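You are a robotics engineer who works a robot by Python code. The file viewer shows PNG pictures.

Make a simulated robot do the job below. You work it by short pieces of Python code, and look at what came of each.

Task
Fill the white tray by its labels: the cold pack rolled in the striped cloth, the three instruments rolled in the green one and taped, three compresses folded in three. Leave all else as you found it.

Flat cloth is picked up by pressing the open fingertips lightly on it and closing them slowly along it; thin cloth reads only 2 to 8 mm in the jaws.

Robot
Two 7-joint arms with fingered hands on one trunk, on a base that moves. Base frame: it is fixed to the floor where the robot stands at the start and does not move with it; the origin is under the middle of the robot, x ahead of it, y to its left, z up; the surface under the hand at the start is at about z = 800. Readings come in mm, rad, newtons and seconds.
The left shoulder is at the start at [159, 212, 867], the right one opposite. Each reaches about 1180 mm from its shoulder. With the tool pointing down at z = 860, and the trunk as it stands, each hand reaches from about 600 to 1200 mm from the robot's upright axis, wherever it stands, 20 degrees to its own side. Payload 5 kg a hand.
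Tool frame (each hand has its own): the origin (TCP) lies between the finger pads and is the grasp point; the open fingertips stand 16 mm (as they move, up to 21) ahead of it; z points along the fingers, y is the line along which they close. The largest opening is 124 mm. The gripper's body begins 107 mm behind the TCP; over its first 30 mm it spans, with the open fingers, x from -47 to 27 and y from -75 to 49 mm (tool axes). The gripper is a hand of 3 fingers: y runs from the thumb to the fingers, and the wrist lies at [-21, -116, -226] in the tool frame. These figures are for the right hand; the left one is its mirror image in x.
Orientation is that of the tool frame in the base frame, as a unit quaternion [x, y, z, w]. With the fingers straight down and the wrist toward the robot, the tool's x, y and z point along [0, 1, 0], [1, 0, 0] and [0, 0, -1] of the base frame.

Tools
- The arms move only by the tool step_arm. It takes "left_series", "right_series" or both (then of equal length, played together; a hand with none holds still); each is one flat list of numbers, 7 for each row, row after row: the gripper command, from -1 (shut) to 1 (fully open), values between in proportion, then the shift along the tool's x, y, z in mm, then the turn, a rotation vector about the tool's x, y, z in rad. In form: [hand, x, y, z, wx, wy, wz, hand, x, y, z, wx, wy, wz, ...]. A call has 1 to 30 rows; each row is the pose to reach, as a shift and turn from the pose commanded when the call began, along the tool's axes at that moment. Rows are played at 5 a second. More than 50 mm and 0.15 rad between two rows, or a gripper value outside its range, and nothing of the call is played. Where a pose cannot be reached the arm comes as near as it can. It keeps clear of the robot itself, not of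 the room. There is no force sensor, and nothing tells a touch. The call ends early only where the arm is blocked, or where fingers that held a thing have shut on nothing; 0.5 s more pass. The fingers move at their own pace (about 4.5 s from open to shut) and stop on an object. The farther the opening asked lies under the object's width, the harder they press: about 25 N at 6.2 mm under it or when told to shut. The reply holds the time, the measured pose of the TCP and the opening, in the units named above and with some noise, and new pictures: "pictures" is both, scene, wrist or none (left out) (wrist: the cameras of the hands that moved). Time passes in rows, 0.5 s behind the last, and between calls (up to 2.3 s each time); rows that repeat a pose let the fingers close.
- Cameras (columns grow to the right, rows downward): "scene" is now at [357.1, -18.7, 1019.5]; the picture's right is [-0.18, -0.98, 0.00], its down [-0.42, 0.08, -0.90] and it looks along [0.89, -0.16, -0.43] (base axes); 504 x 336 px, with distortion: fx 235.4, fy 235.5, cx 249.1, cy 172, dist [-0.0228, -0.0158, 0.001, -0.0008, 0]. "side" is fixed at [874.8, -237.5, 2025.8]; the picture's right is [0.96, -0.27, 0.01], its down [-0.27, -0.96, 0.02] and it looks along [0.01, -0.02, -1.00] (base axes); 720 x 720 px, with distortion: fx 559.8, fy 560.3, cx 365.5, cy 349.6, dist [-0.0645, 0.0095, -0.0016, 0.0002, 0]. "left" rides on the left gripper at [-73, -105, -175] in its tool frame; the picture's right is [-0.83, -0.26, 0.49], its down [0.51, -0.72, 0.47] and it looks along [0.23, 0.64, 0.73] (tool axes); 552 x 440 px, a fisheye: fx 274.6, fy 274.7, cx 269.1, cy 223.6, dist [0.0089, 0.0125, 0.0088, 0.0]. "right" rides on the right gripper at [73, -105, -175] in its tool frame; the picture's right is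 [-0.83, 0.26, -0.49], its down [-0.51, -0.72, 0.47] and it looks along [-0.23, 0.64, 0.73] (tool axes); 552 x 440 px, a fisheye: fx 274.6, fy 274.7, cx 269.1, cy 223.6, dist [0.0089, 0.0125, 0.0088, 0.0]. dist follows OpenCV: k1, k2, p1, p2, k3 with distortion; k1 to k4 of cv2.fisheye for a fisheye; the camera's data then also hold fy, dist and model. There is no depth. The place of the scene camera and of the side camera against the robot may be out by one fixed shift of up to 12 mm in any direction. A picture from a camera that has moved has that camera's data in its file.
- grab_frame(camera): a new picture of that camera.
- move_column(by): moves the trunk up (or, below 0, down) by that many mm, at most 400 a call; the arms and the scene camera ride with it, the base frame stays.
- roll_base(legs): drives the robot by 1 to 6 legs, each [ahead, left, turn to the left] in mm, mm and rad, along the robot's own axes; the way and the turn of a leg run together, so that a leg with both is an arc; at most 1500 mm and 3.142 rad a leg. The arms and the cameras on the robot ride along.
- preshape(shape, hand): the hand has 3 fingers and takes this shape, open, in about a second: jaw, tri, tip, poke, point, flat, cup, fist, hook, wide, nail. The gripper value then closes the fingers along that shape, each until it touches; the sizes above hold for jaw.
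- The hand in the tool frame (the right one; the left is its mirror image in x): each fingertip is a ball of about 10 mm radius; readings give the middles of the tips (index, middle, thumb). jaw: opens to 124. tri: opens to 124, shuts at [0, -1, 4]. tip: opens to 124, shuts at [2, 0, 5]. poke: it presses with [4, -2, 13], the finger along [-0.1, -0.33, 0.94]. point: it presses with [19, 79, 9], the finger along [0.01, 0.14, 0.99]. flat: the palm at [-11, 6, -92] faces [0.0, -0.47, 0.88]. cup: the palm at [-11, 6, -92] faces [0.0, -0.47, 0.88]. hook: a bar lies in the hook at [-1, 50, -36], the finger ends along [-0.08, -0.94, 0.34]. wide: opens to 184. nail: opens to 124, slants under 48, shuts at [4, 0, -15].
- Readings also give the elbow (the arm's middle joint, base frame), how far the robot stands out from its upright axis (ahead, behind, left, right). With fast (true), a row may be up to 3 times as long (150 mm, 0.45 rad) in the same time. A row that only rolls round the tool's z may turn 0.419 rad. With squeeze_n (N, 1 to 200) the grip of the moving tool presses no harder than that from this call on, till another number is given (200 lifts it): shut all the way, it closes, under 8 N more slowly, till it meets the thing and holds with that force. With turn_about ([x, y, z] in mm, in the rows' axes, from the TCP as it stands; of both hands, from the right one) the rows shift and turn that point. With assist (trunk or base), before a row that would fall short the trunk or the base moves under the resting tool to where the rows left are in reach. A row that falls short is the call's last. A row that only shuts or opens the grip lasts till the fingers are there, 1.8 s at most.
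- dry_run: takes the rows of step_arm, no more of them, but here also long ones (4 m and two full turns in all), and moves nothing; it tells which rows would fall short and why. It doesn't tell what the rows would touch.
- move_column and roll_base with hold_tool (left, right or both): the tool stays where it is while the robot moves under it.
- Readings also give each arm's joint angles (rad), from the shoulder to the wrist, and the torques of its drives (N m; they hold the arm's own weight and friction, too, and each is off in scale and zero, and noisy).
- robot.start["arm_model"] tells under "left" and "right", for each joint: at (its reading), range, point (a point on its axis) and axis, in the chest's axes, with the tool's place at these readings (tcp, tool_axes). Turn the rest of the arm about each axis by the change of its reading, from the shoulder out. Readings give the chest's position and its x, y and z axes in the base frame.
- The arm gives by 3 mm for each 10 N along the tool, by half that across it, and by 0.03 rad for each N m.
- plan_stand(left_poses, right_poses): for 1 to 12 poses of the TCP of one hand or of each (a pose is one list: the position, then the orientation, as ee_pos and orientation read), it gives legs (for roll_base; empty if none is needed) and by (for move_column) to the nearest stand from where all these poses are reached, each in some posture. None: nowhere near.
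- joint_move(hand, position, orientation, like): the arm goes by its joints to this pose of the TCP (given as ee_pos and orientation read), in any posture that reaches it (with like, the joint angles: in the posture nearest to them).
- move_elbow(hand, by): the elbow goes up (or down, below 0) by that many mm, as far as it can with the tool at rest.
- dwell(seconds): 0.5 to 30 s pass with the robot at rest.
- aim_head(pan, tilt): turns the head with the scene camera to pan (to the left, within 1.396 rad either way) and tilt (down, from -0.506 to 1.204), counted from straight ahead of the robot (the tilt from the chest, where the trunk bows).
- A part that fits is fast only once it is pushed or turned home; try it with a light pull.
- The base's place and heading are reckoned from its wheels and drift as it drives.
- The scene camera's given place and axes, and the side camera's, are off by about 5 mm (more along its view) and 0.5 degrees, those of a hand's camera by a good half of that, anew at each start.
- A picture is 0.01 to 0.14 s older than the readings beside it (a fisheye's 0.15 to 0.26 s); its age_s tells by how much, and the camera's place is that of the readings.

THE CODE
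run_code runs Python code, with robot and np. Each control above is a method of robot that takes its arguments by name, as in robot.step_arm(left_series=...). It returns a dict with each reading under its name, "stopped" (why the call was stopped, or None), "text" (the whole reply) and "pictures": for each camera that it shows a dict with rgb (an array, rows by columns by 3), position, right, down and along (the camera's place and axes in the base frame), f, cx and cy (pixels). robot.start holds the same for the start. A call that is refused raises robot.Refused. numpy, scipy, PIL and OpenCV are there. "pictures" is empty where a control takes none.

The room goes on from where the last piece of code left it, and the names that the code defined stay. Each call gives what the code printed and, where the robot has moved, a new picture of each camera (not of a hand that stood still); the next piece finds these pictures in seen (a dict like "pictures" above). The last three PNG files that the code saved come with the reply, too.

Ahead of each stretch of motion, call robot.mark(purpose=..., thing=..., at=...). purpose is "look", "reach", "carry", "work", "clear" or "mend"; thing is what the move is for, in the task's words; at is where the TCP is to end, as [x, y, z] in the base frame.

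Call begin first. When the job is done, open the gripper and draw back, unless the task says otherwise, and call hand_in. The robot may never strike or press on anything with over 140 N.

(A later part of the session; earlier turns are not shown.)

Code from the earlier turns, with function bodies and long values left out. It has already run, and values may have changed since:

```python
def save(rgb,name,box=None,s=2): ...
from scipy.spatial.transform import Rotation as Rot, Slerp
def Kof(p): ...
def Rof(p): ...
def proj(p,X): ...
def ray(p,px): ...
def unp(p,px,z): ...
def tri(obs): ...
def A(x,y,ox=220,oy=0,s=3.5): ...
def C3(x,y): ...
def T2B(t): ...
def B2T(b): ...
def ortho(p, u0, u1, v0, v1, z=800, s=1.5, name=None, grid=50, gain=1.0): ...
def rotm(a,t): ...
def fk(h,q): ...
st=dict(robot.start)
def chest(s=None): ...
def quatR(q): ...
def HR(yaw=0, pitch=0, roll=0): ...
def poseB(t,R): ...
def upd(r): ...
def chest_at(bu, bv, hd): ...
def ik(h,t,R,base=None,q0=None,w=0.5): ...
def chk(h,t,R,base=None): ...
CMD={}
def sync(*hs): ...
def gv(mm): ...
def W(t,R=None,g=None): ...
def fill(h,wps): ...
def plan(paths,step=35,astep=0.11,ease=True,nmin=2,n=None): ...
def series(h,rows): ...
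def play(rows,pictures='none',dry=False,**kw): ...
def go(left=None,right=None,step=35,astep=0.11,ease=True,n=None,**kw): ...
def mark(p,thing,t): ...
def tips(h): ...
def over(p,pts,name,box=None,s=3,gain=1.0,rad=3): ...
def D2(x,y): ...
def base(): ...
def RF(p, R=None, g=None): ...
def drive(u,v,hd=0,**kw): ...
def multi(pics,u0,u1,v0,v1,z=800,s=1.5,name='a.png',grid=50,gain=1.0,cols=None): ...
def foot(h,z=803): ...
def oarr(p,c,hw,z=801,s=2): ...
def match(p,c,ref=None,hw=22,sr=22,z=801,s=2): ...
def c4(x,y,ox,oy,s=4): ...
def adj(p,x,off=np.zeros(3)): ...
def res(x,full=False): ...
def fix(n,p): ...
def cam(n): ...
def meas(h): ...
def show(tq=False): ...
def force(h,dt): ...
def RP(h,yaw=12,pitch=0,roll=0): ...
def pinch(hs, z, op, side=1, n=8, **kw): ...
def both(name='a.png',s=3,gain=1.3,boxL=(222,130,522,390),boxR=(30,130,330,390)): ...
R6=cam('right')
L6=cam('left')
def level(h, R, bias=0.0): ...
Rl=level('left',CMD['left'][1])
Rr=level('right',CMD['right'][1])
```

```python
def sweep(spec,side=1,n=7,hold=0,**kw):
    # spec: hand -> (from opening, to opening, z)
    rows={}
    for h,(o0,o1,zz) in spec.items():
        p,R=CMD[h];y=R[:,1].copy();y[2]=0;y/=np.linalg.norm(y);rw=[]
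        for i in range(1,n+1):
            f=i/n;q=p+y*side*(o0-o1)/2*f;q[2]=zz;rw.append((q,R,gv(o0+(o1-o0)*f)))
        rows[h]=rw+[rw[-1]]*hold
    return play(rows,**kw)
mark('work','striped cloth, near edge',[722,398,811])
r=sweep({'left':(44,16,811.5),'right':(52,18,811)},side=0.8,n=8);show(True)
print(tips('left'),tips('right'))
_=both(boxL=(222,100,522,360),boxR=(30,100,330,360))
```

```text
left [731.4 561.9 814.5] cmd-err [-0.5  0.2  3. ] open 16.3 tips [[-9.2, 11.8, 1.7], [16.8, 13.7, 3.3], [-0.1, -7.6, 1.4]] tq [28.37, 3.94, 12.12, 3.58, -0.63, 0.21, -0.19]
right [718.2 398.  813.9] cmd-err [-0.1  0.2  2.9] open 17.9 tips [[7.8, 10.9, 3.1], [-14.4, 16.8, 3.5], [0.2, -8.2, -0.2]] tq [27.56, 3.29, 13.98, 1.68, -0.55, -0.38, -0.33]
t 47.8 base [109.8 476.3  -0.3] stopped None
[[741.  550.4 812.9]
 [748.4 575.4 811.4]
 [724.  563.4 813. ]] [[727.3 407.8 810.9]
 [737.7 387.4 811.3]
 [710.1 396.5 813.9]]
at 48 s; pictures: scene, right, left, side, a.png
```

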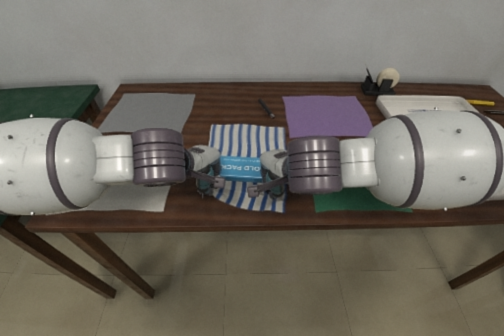

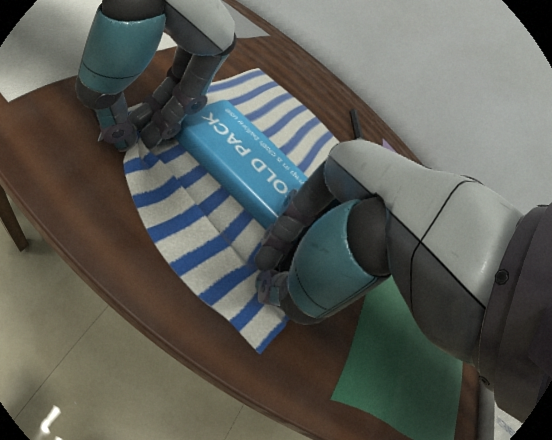

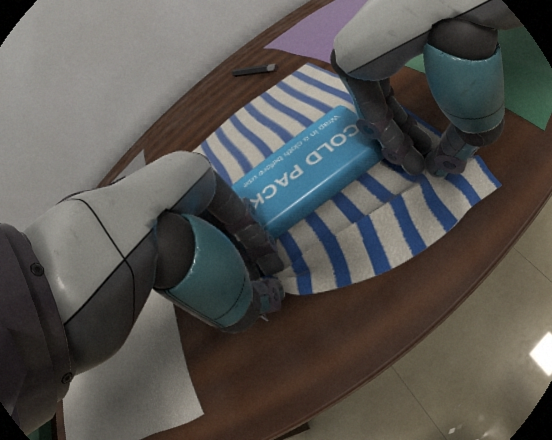

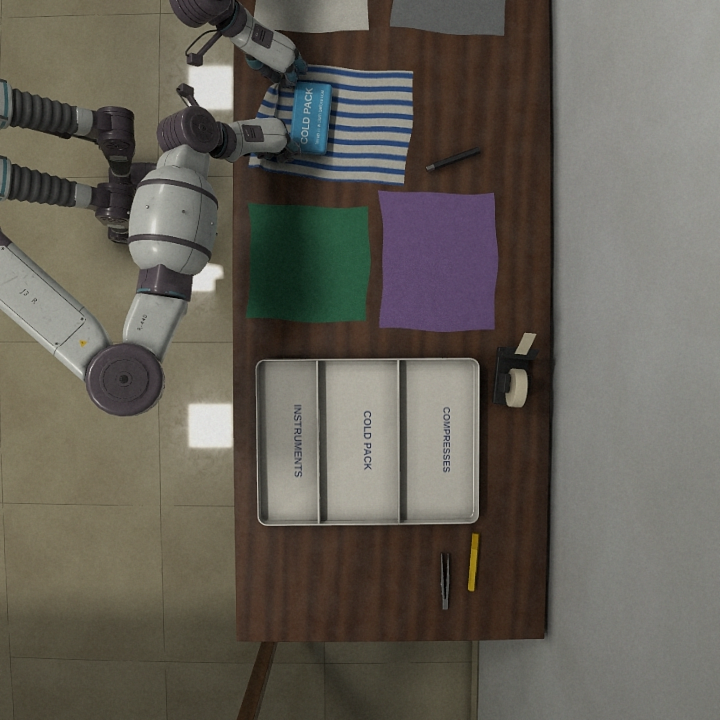

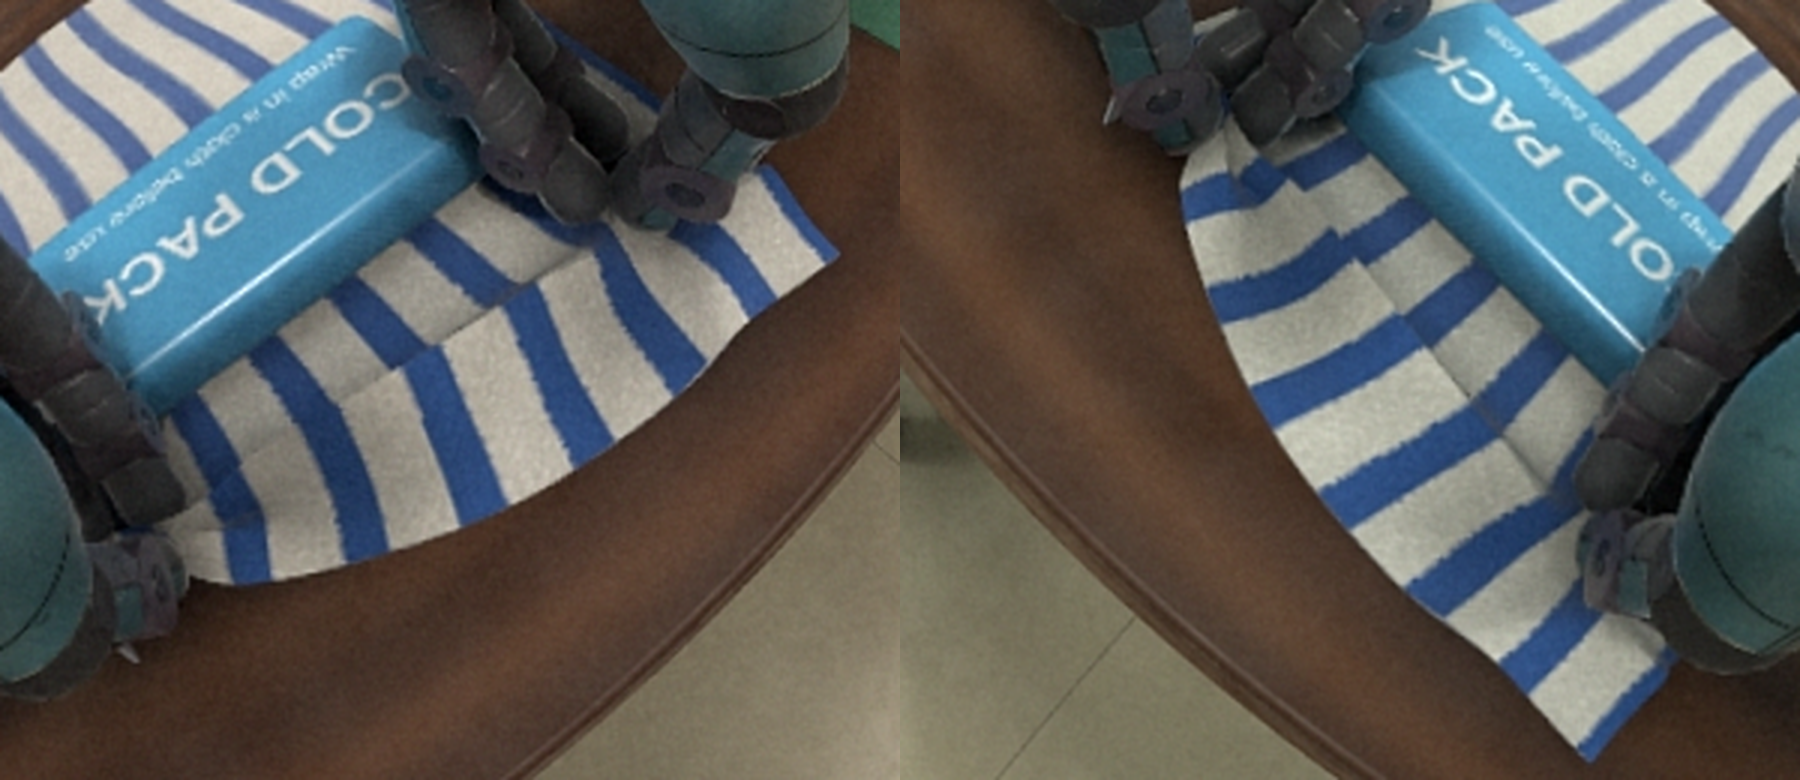

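```python
l=CMD['left'][0];q=CMD['right'][0]
r=go(left=[W([l[0],l[1],813],None,-1)],right=[W([q[0],q[1],812.5],None,-1)],n=4,ease=False);show()
_=both('b.png',boxL=(222,100,522,360),boxR=(30,100,330,360))
r=go(left=[W([l[0]+3,l[1],838])],right=[W([q[0]+3,q[1],838])],n=4);show()
_=both(boxL=(222,100,522,360),boxR=(30,100,330,360))
```

```text
left [731.6 561.6 815.4] cmd-err [-0.3 -0.   2.4] open 8.4 tips [[-8.4, 12.0, 2.9], [14.7, 9.1, 2.1], [-0.3, -7.5, 1.5]] 
right [718.3 398.5 814.6] cmd-err [-0.   0.6  2.1] open 5.7 tips [[7.9, 9.2, 3.4], [-14.6, 6.9, 2.0], [0.3, -2.0, 0.5]] 
t 49.6 base [109.8 476.3  -0.3] stopped None
STOP stopped in row 4 (right hand): the held thing left the tool; the commanded pose is now the measured one t: 51.1
left_ee_pos: [856.5, 344.8, 836.7]
left_orientation: [0.855, 0.518, 0.005, 0.002]
left_opening: 7.2
left_shape: jaw
left_fingertips: [[-10.6, 12.4, 4.7], [15.1, 7.9, 1.4], [-0.9, -6.8, 0.2]]
left_joint angles: [1.88, 0.881, -1.593, 2.272, 0.689, -1.297, 1.297]
left_joint torques: [31.57, 2.33, 15.04, 4.3, -0.99, 0.52, -0.09]
left_elbow: [772.0, 858.9, 1097.0]
right_ee_pos: [804.3, 189.1, 838.8]
right_orientation: [0.728, 0.685, -0.003, 0.021]
right_opening: 0.0
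right_shape: jaw
right_fingertips: [[8.5, 7.8, 3.9], [-15.1, 3.5, 3.2], [-1.2, -5.3, 1.5]]
right_joint angles: [2.012, 0.85, -1.751, 2.299, -2.475, 1.292, -1.745]
right_joint torques: [30.18, 2.54, 17.3, 1.9, -1.1, -0.54, -0.21]
right_elbow: [490.9, -211.0, 1133.1]
left joints allow a turn about the tool's z of: [4.189, -1.745]
right joints allow a turn about the tool's z of: [0.873, -0.873]
trunk travel left (down, up): [-370.0, 193.0]
robot x, y, heading: [233.1, 429.6, -0.275]
stands out: [690.0, 280.0, 640.0, 630.0]
chest position: [294.6, 412.8, 1187.0]
chest axes: [[0.8213, -0.2296, -0.5222], [0.2692, 0.9631, 0.0], [0.5029, -0.1406, 0.8528]]
head pan, tilt: [0.002, 0.848]
stopped in row 4 (right hand): the held thing left the tool; the commanded pose is now the measured one
left [735.1 561.8 838.3] cmd-err [0. 0. 0.] open 7.2 tips [[-10.6, 12.4, 4.7], [15.1, 7.9, 1.4], [-0.9, -6.8, 0.2]] 
right [721.7 397.7 837.8] cmd-err [0. 0. 0.] open 0.0 tips [[8.5, 7.8, 3.9], [-15.1, 3.5, 3.2], [-1.2, -5.3, 1.5]] 
t 51.1 base [109.8 476.3  -0.3] stopped stopped in row 4 (right hand): the held thing left the tool; the commanded pose is now the measured one
at 51 s; pictures: scene, right, left, side, b.png, a.png
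```

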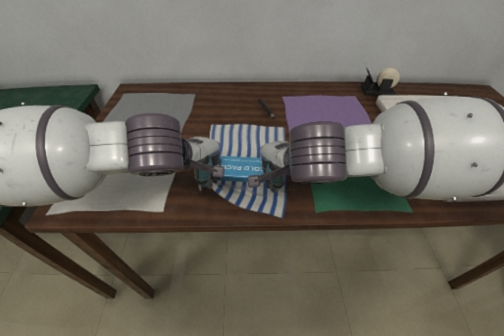

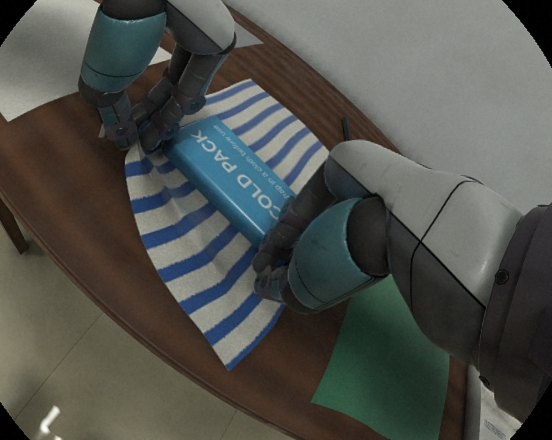

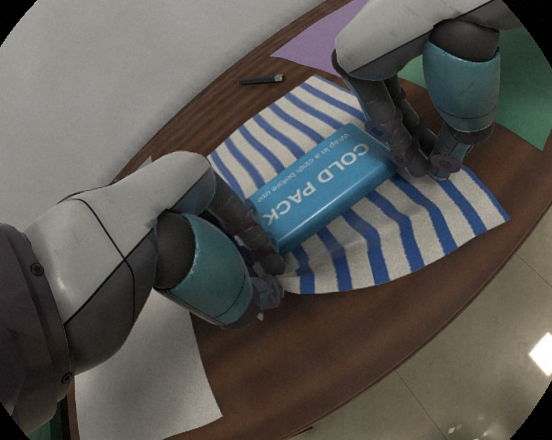

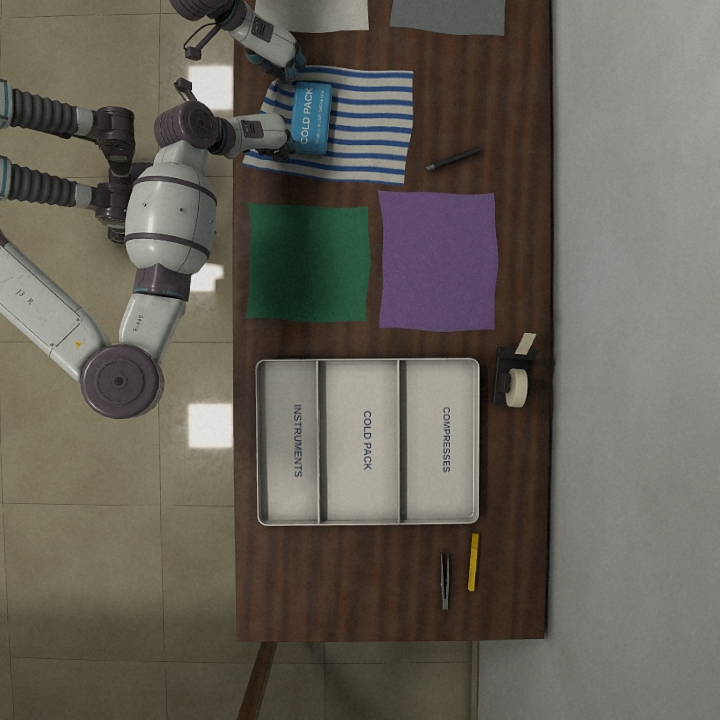

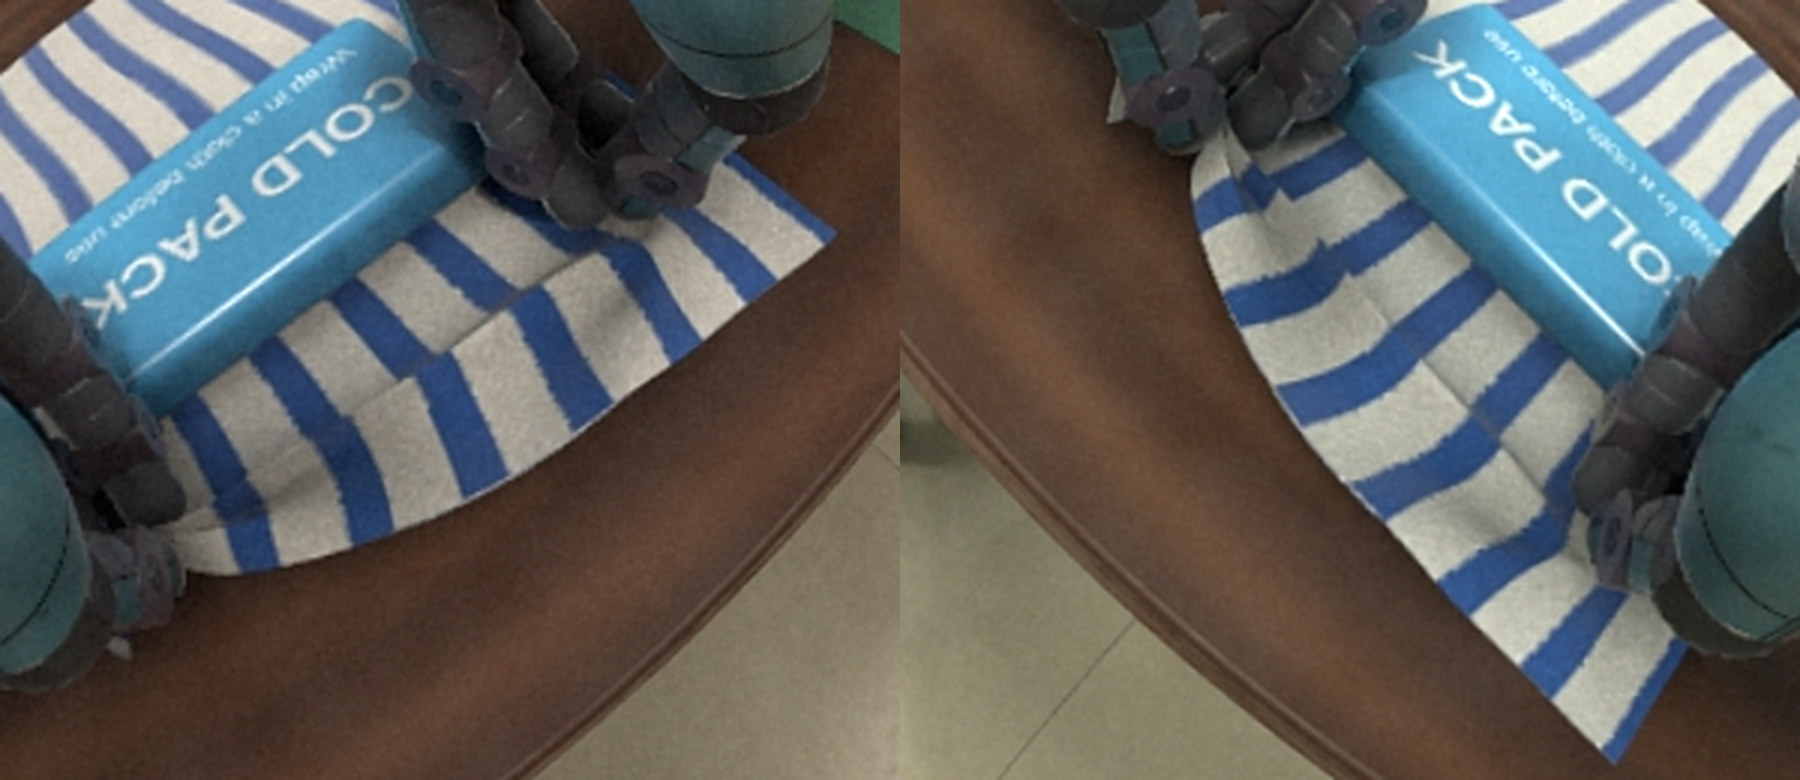

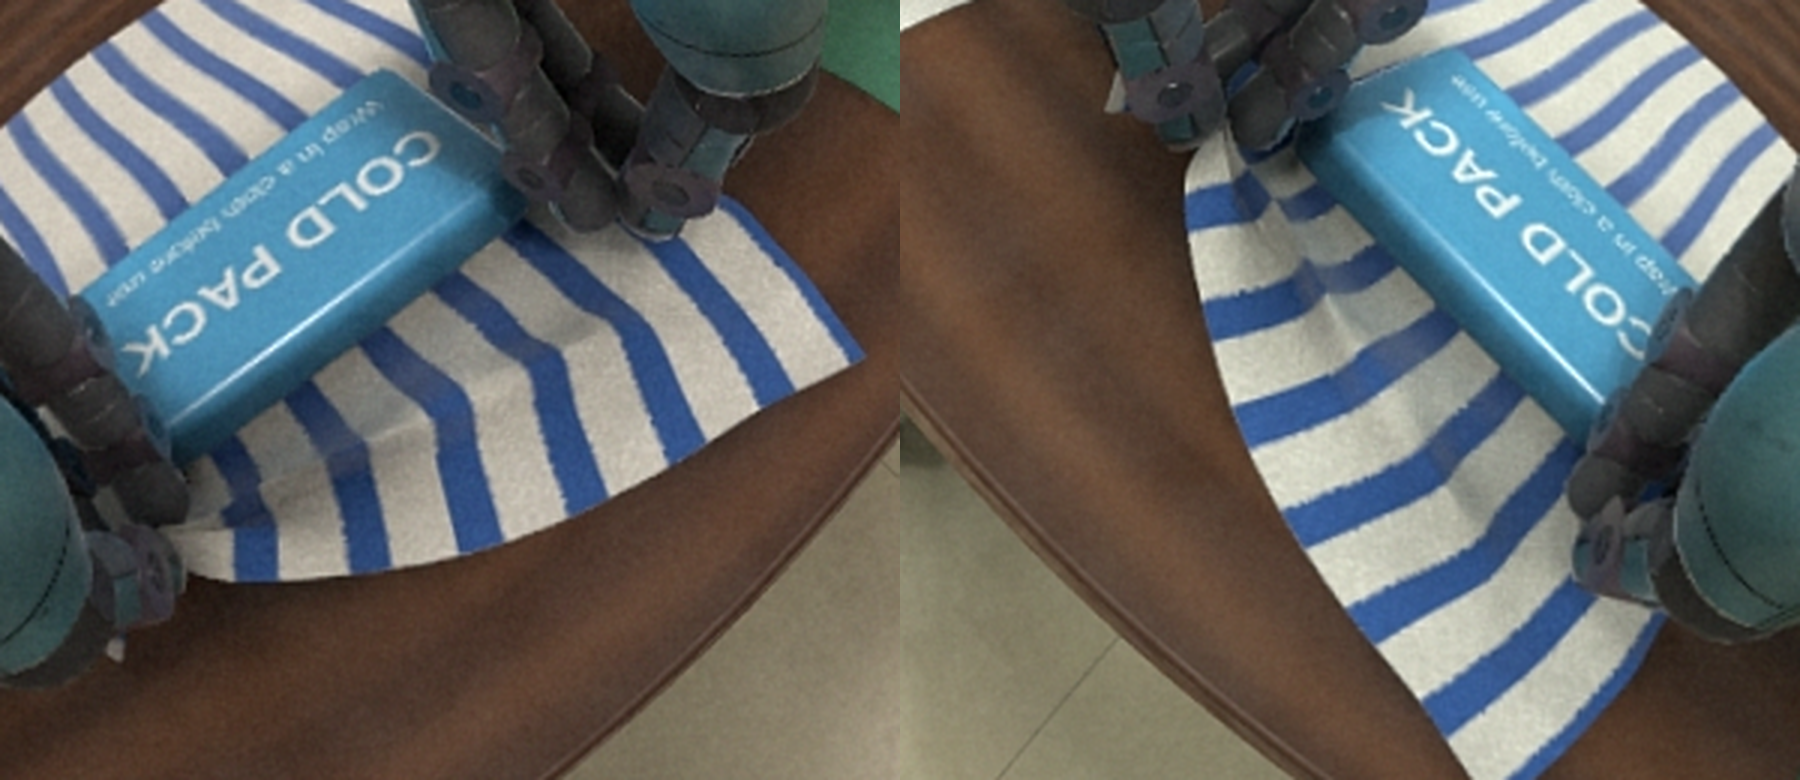

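```python
R6=cam('right');L6=cam('left')
multi([L6,R6],630,880,330,640,z=802,s=2.6,cols=2,gain=1.2,name='c.png',grid=20)
def eL(x,y): return c4(x,y,222,100,3)
def eR(x,y): return c4(x-900,y,30,100,3)
for a,b in [((255,582),(1187,210)),((368,578),(1203,320)),((480,552),(1240,428)),((590,507),(1298,535)),((688,455),(1365,635)),((775,398),(1437,722))]:
    X,e=tri([(L6,eL(*a)),(R6,eR(*b))]);print(B2T(X),e)
```

```text
[713.  543.4 823.2] [array([-0.3, -0.8]), array([-0.7,  0.3])]
[699.7 520.2 808.9] [array([-0.3, -0.8]), array([-0.7,  0.4])]
[687.5 492.9 800.6] [array([-0.3, -0.7]), array([-0.7,  0.4])]
[677.1 462.3 796.5] [array([-0.2, -0.7]), array([-0.6,  0.3])]
[668.6 431.7 793.3] [array([-0.2, -0.4]), array([-0.4,  0.2])]
[660.6 402.9 796.1] [array([-0.1, -0.2]), array([-0.2,  0.1])]
at 51 s; pictures: c.png
```

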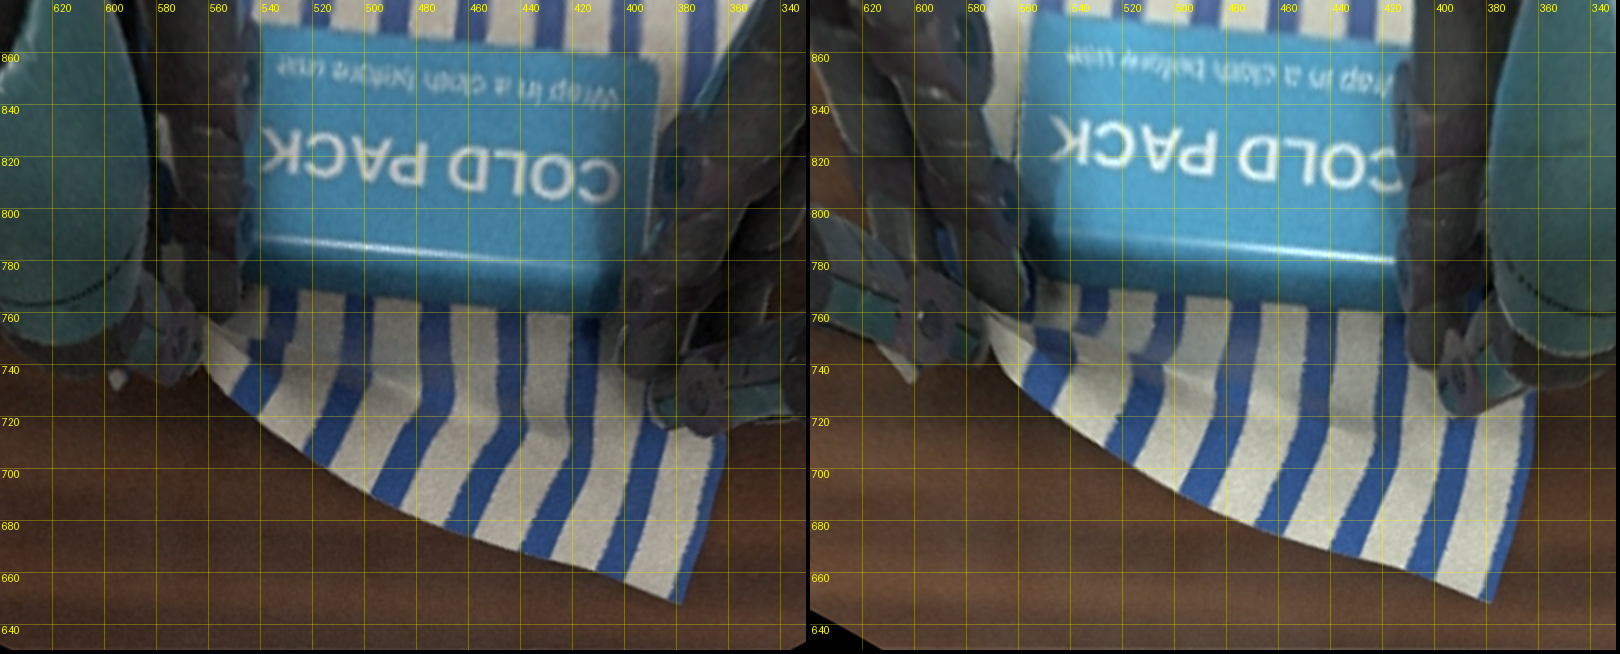

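```python
mark('mend','striped cloth, near edge',[702,409,812])
wp=[W([712,403,836],None,gv(22)),W([702,409,826],RP('right',12,3.2),gv(48))]
go(right=wp,dry=True,n=9)
r=go(right=wp,n=9)
Rr=level('right',CMD['right'][1],bias=1.3)
r=go(right=[W([702,409,812],Rr)],n=3);show();print(tips('right'))
r=sweep({'right':(48,28,812)},side=1.0,n=6);show(True);print(tips('right'))
_=both(boxL=(222,100,522,360),boxR=(30,100,330,360))
```

```text
dry 9 every row is in reach
right fingertips at the last pose, as now bent (base frame): [[796.0, 213.0, 823.0], [791.0, 190.0, 824.0], [783.0, 205.0, 824.0]]
left [733.5 561.6 839.2] cmd-err [-1.6 -0.1  0.9] open 7.2 tips [[-10.6, 12.4, 4.7], [15.1, 7.9, 1.4], [-0.9, -6.8, 0.2]] 
right [702.  408.4 823.6] cmd-err [ 0.  -0.6 11.6] open 49.4 tips [[7.7, 33.3, 4.6], [-16.1, 34.5, 4.1], [0.1, -35.0, 3.4]] 
t 54.5 base [109.8 476.3  -0.3] stopped None
[[733.3 422.8 822.2]
 [739.3 399.7 822.8]
 [668.2 401.4 817. ]]
left [733.6 561.8 839.2] cmd-err [-1.5  0.   0.9] open 7.2 tips [[-10.6, 12.4, 4.7], [15.1, 7.9, 1.4], [-0.9, -6.8, 0.2]] tq [31.59, 2.8, 15.12, 4.33, -0.95, 0.56, -0.11]
right [713.5 411.6 825.3] cmd-err [ 1.7  0.5 13.3] open 28.5 tips [[7.8, 23.9, 5.0], [-16.4, 22.1, 2.8], [0.1, -24.7, 2.9]] tq [16.45, 3.36, 3.62, -0.27, 2.81, -0.11, -0.36]
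t 56.1 base [109.8 476.3  -0.3] stopped None
[[735.6 424.2 822.7]
 [738.7 400.1 824.7]
 [689.7 406.6 820. ]]
at 56 s; pictures: scene, right, side, a.png
```

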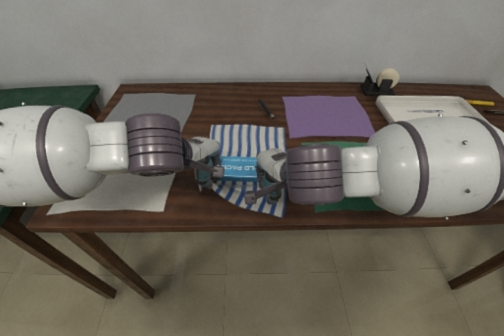

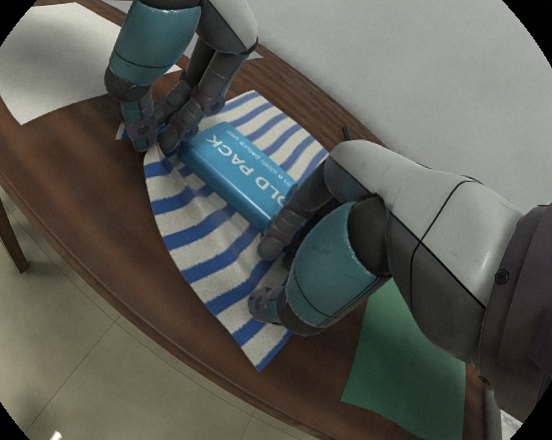

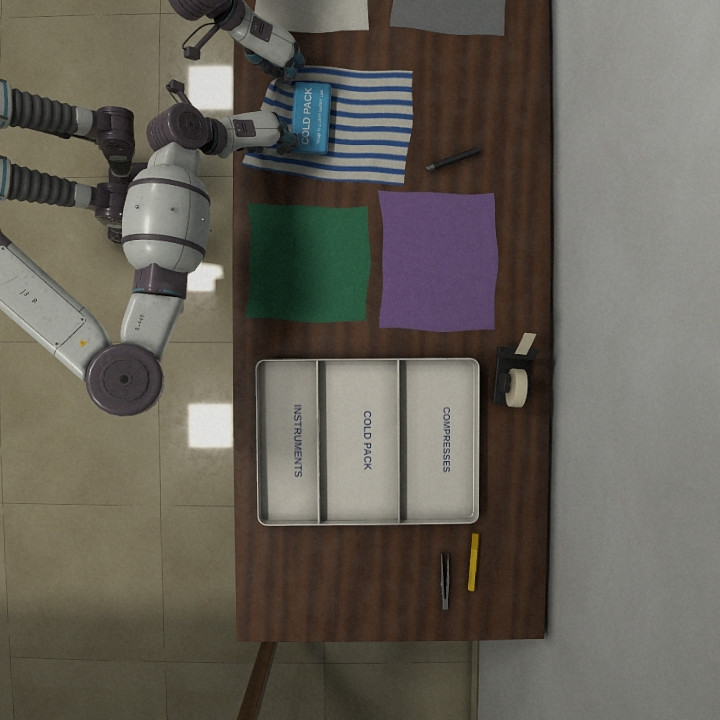

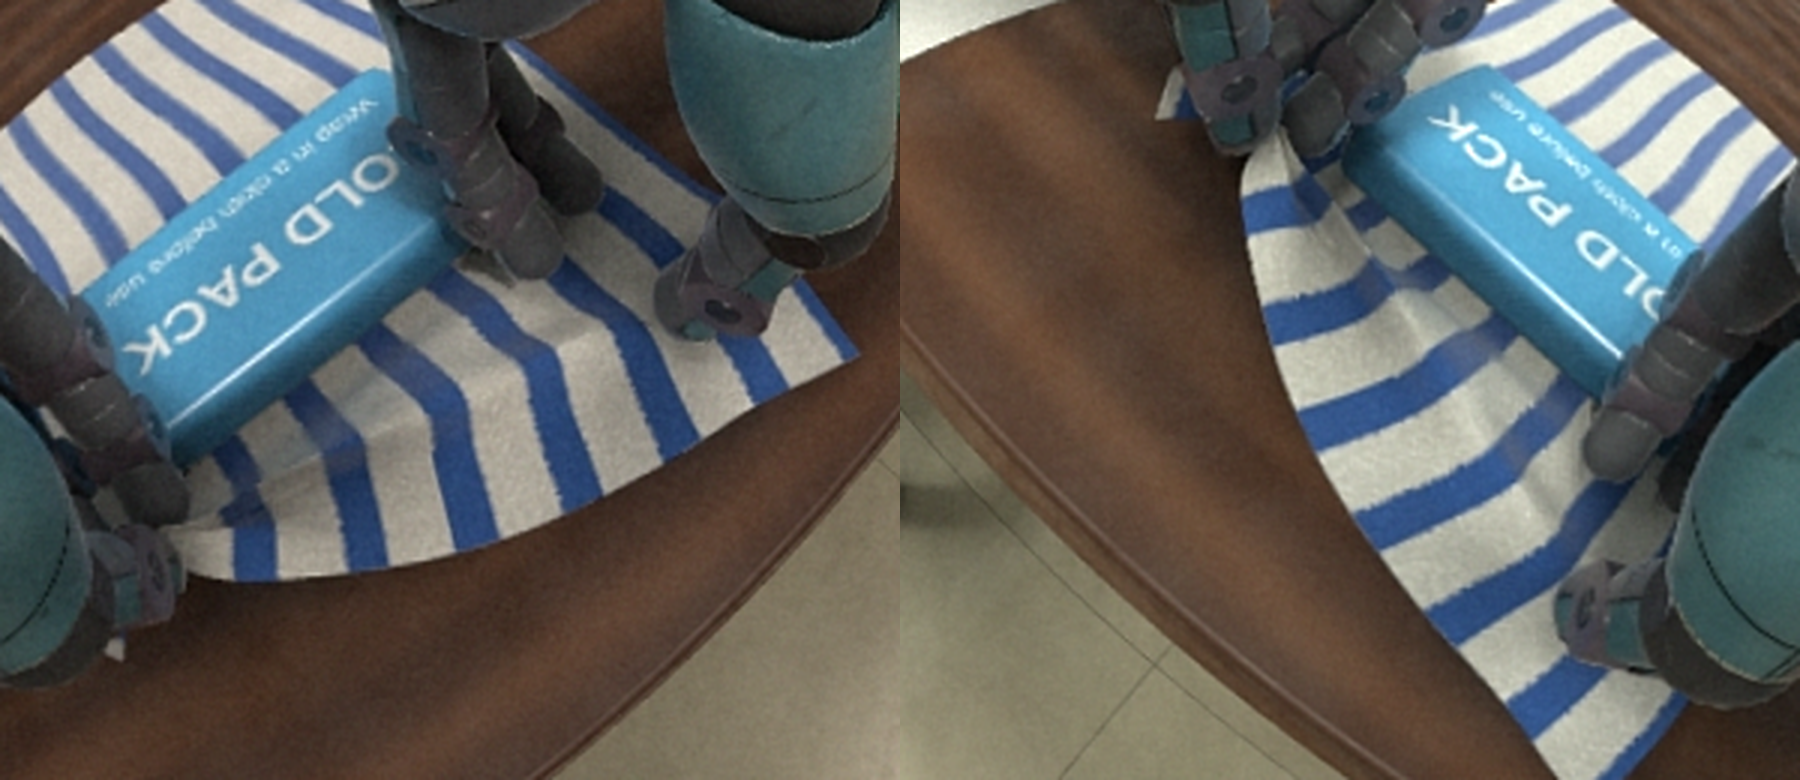

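```python
mark('mend','striped cloth, near edge',[692,399,812])
r=go(right=[W([706,408,829],None,gv(30)),W([692,399,826],RP('right',12,3.2),gv(46))],n=6);show()
Rr=level('right',CMD['right'][1],bias=1.3)
print(np.degrees(Rot.from_matrix(Rr@CMD['right'][1].T).as_rotvec()))
r=go(right=[W([692,399,812.5],Rr)],n=3);show();print(tips('right'))
_=both(boxL=(222,100,522,360),boxR=(30,100,330,360))
```

```text
left [735.  561.6 838.6] cmd-err [-0.1 -0.1  0.3] open 7.2 tips [[-10.6, 12.4, 4.7], [15.1, 7.9, 1.4], [-0.9, -6.8, 0.2]] 
right [691.3 398.7 825.7] cmd-err [-0.7 -0.3 -0.3] open 44.1 tips [[8.8, 32.0, 4.4], [-15.1, 31.6, 4.9], [0.4, -32.6, 2.9]] 
t 57.7 base [109.8 476.3  -0.3] stopped None
[-0.7  0.4 -0. ]
left [734.7 561.9 838.7] cmd-err [-0.4  0.1  0.4] open 7.2 tips [[-10.6, 12.4, 4.7], [15.1, 7.9, 1.4], [-0.9, -6.8, 0.2]] 
right [691.8 399.3 817.2] cmd-err [-0.2  0.3  4.7] open 44.8 tips [[8.8, 32.0, 4.4], [-15.5, 32.7, 4.3], [-1.3, -33.2, 3.7]] 
t 58.9 base [109.8 476.3  -0.3] stopped None
[[721.4 414.5 813.9]
 [727.1 390.9 814.6]
 [659.8 391.1 812.2]]
at 59 s; pictures: scene, right, side, a.png
```

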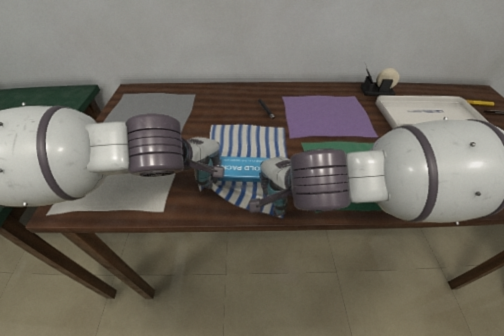

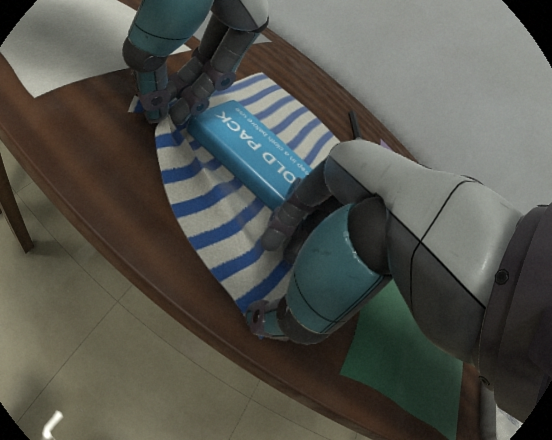

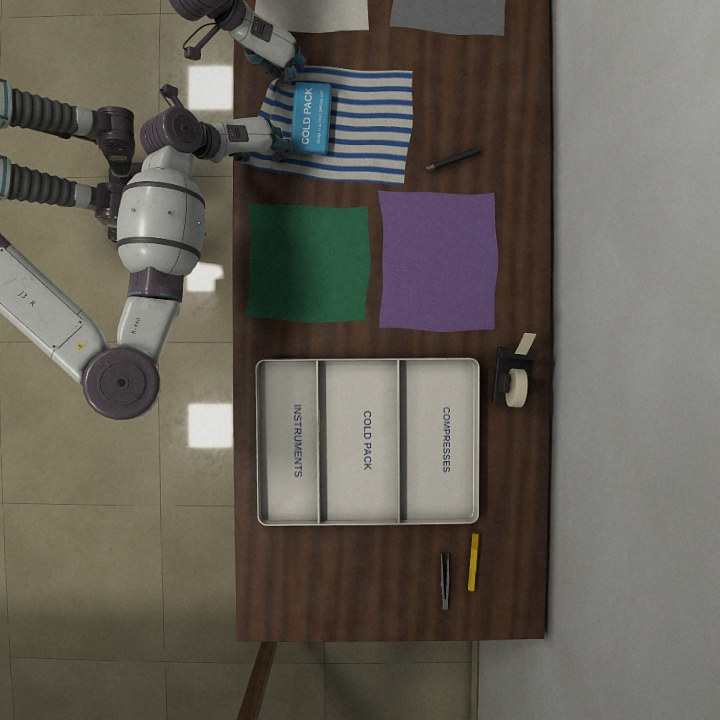

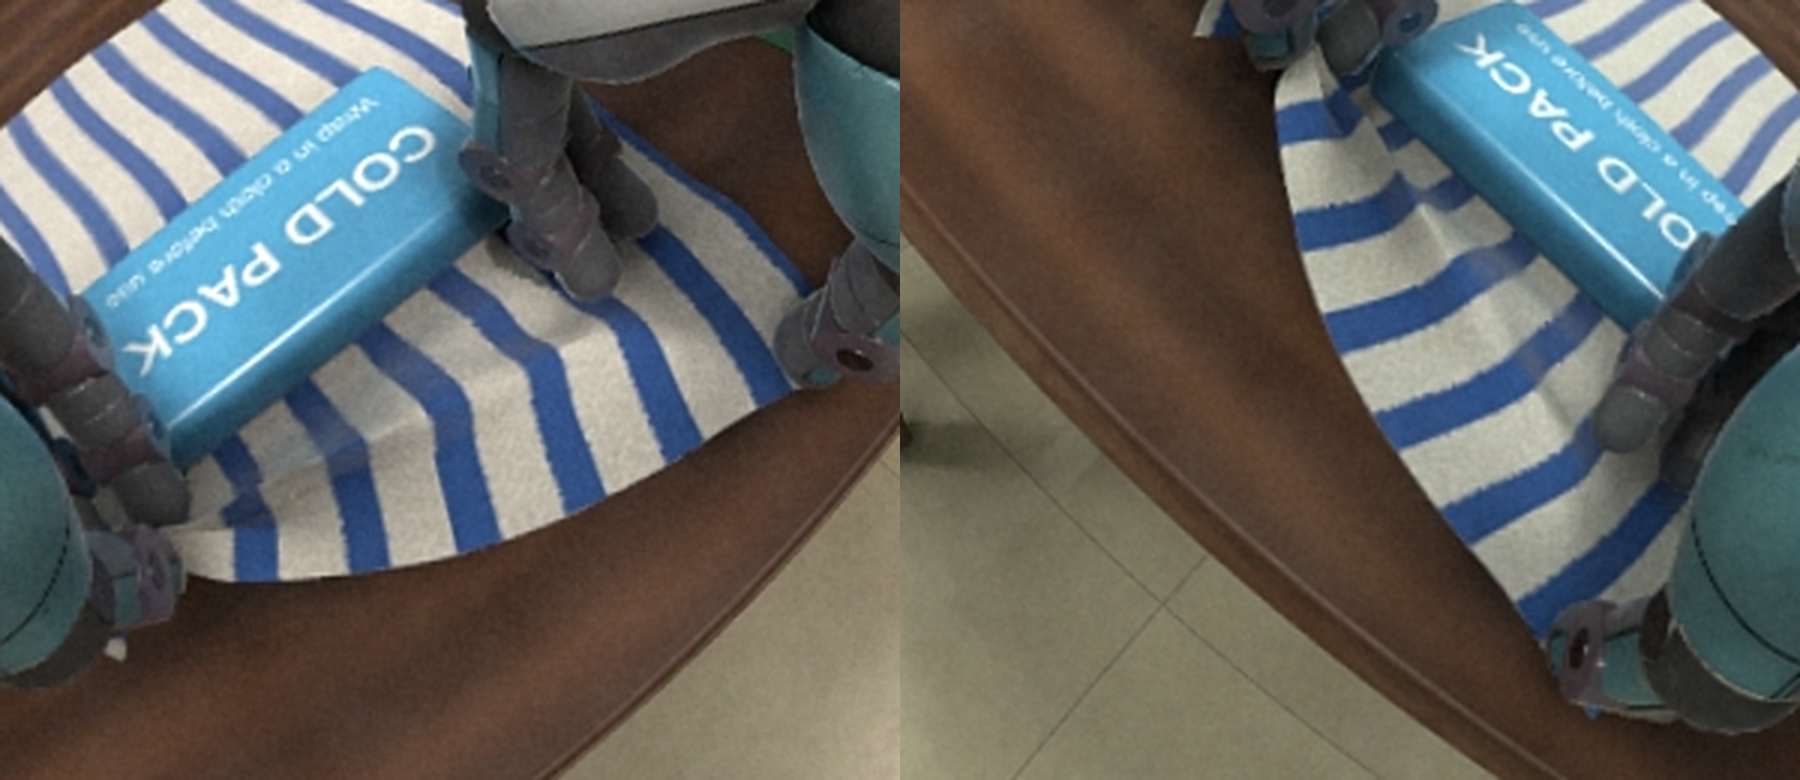

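```python
r=sweep({'right':(46,26,812.5)},side=1.0,n=6);show(True);print(tips('right'))
_=both(boxL=(222,100,522,360),boxR=(30,100,330,360))
```

```text
left [734.9 561.9 838.6] cmd-err [-0.2  0.1  0.3] open 5.3 tips [[-8.0, 12.3, 4.2], [16.0, 8.4, 1.9], [-0.3, -6.8, 0.4]] tq [31.53, 2.96, 15.11, 4.01, -1.03, 0.53, -0.08]
right [701.8 401.2 815.2] cmd-err [-0.   0.1  2.7] open 22.8 tips [[9.3, 18.9, 4.2], [-15.2, 20.6, 3.2], [0.8, -13.8, 0.7]] tq [26.33, 3.43, 12.95, 2.43, -0.08, -0.09, -0.42]
t 60.6 base [109.9 476.3  -0.3] stopped None
[[718.5 414.1 811.8]
 [725.2 390.5 813.4]
 [688.1 399.1 813.9]]
at 61 s; pictures: scene, right, side, a.png
```

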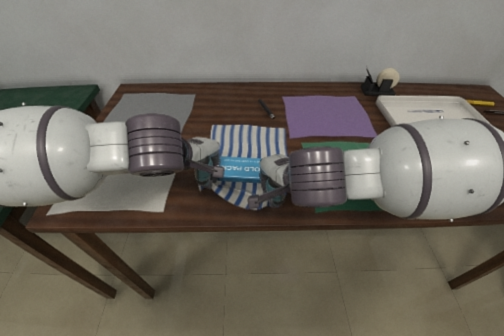

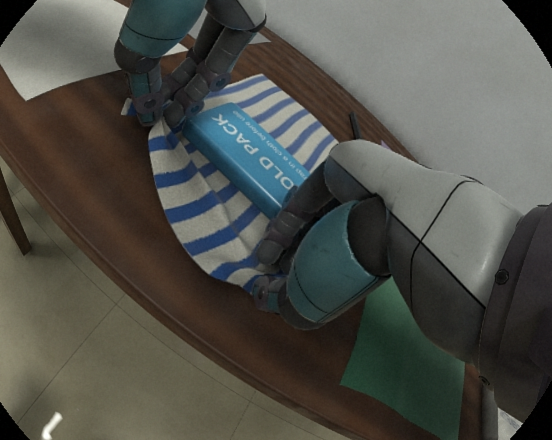

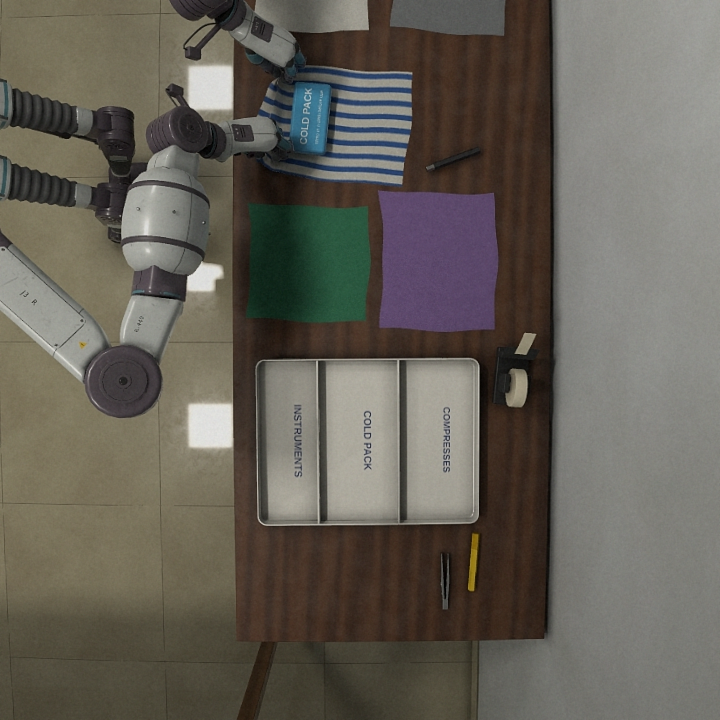

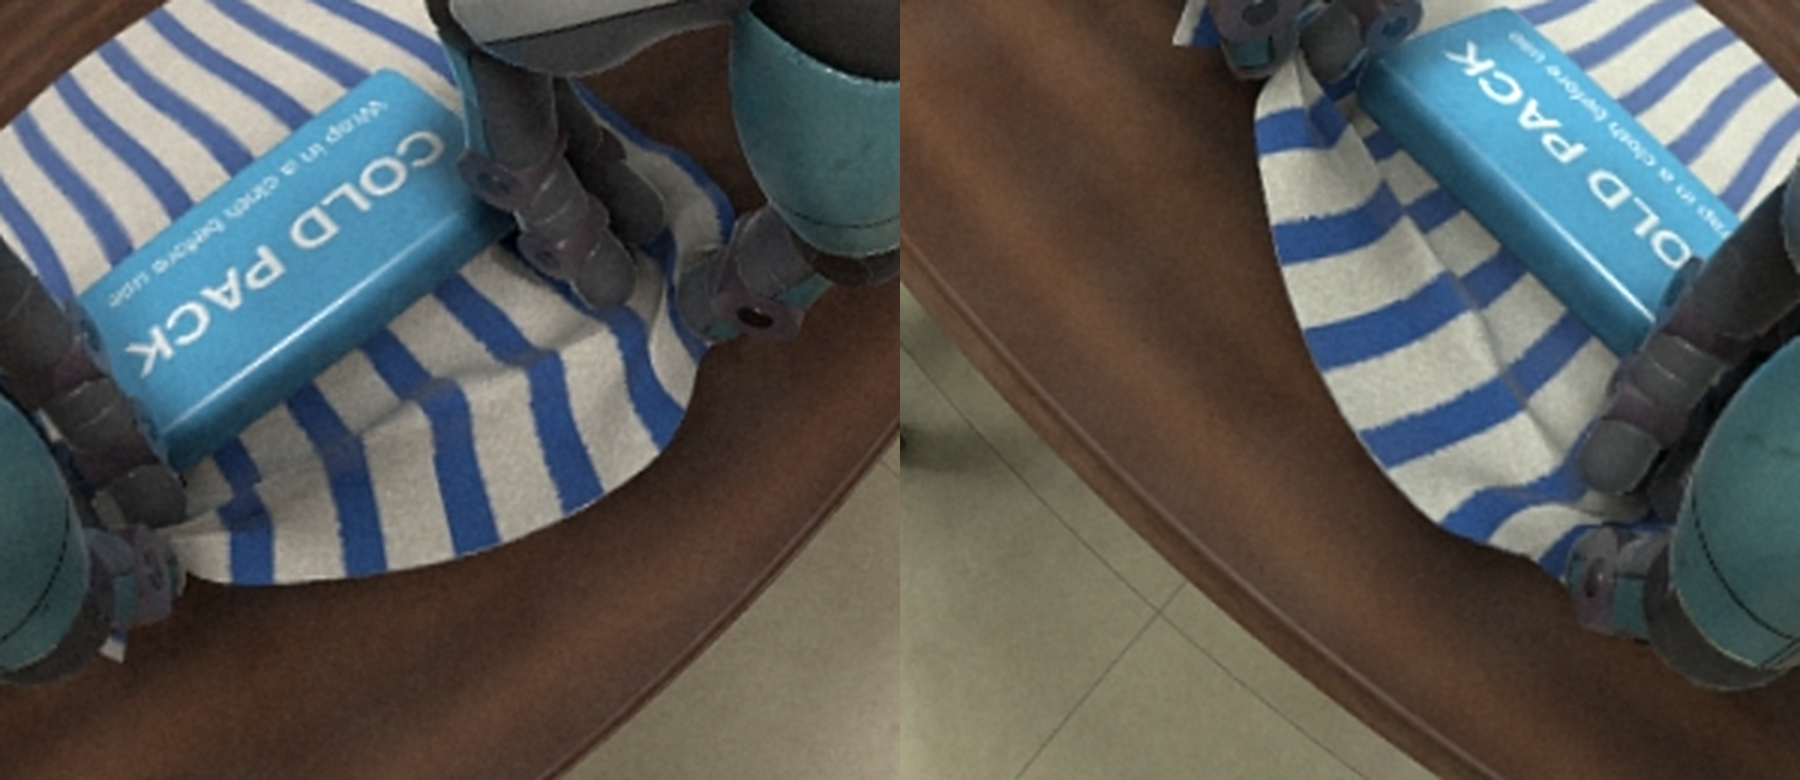

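```python
r=sweep({'right':(26,0,813.5)},side=0.6,n=5,hold=1);show()
mark('work','striped cloth, near flap',[792,392,856])
lw=[W([738,562,846]),W([760,563,862],RP('left',12,-12)),W([797,563,856],RP('left',12,-28))]
rw=[W([716,400,838]),W([750,395,864],RP('right',12,-12)),W([790,392,856],RP('right',12,-28))]
r=go(left=lw,right=rw,step=14,astep=0.07);show()
_=both(boxL=(222,100,522,360),boxR=(30,100,330,360))
```

```text
left [734.9 561.9 838.7] cmd-err [-0.2  0.1  0.4] open 5.3 tips [[-8.0, 12.3, 4.2], [16.0, 8.4, 1.9], [-0.3, -6.8, 0.4]] 
right [708.5 403.2 814.8] cmd-err [-0.9  0.5  1.3] open 7.2 tips [[8.1, 11.7, 3.6], [-14.4, 10.1, 3.2], [0.7, -6.4, 1.1]] 
t 62.3 base [109.8 476.3  -0.3] stopped None
left [796.9 562.7 856. ] cmd-err [-0.1 -0.3  0. ] open 5.3 tips [[-8.0, 12.3, 4.2], [16.1, 7.2, 1.5], [0.5, -7.1, 1.9]] 
right [789.8 392.  855.7] cmd-err [-0.2 -0.  -0.3] open 2.7 tips [[9.3, 8.3, 5.2], [-16.2, 8.8, 2.7], [-0.4, -3.0, -0.4]] 
t 65.2 base [109.8 476.3  -0.3] stopped None
at 65 s; pictures: scene, right, left, side, a.png
```

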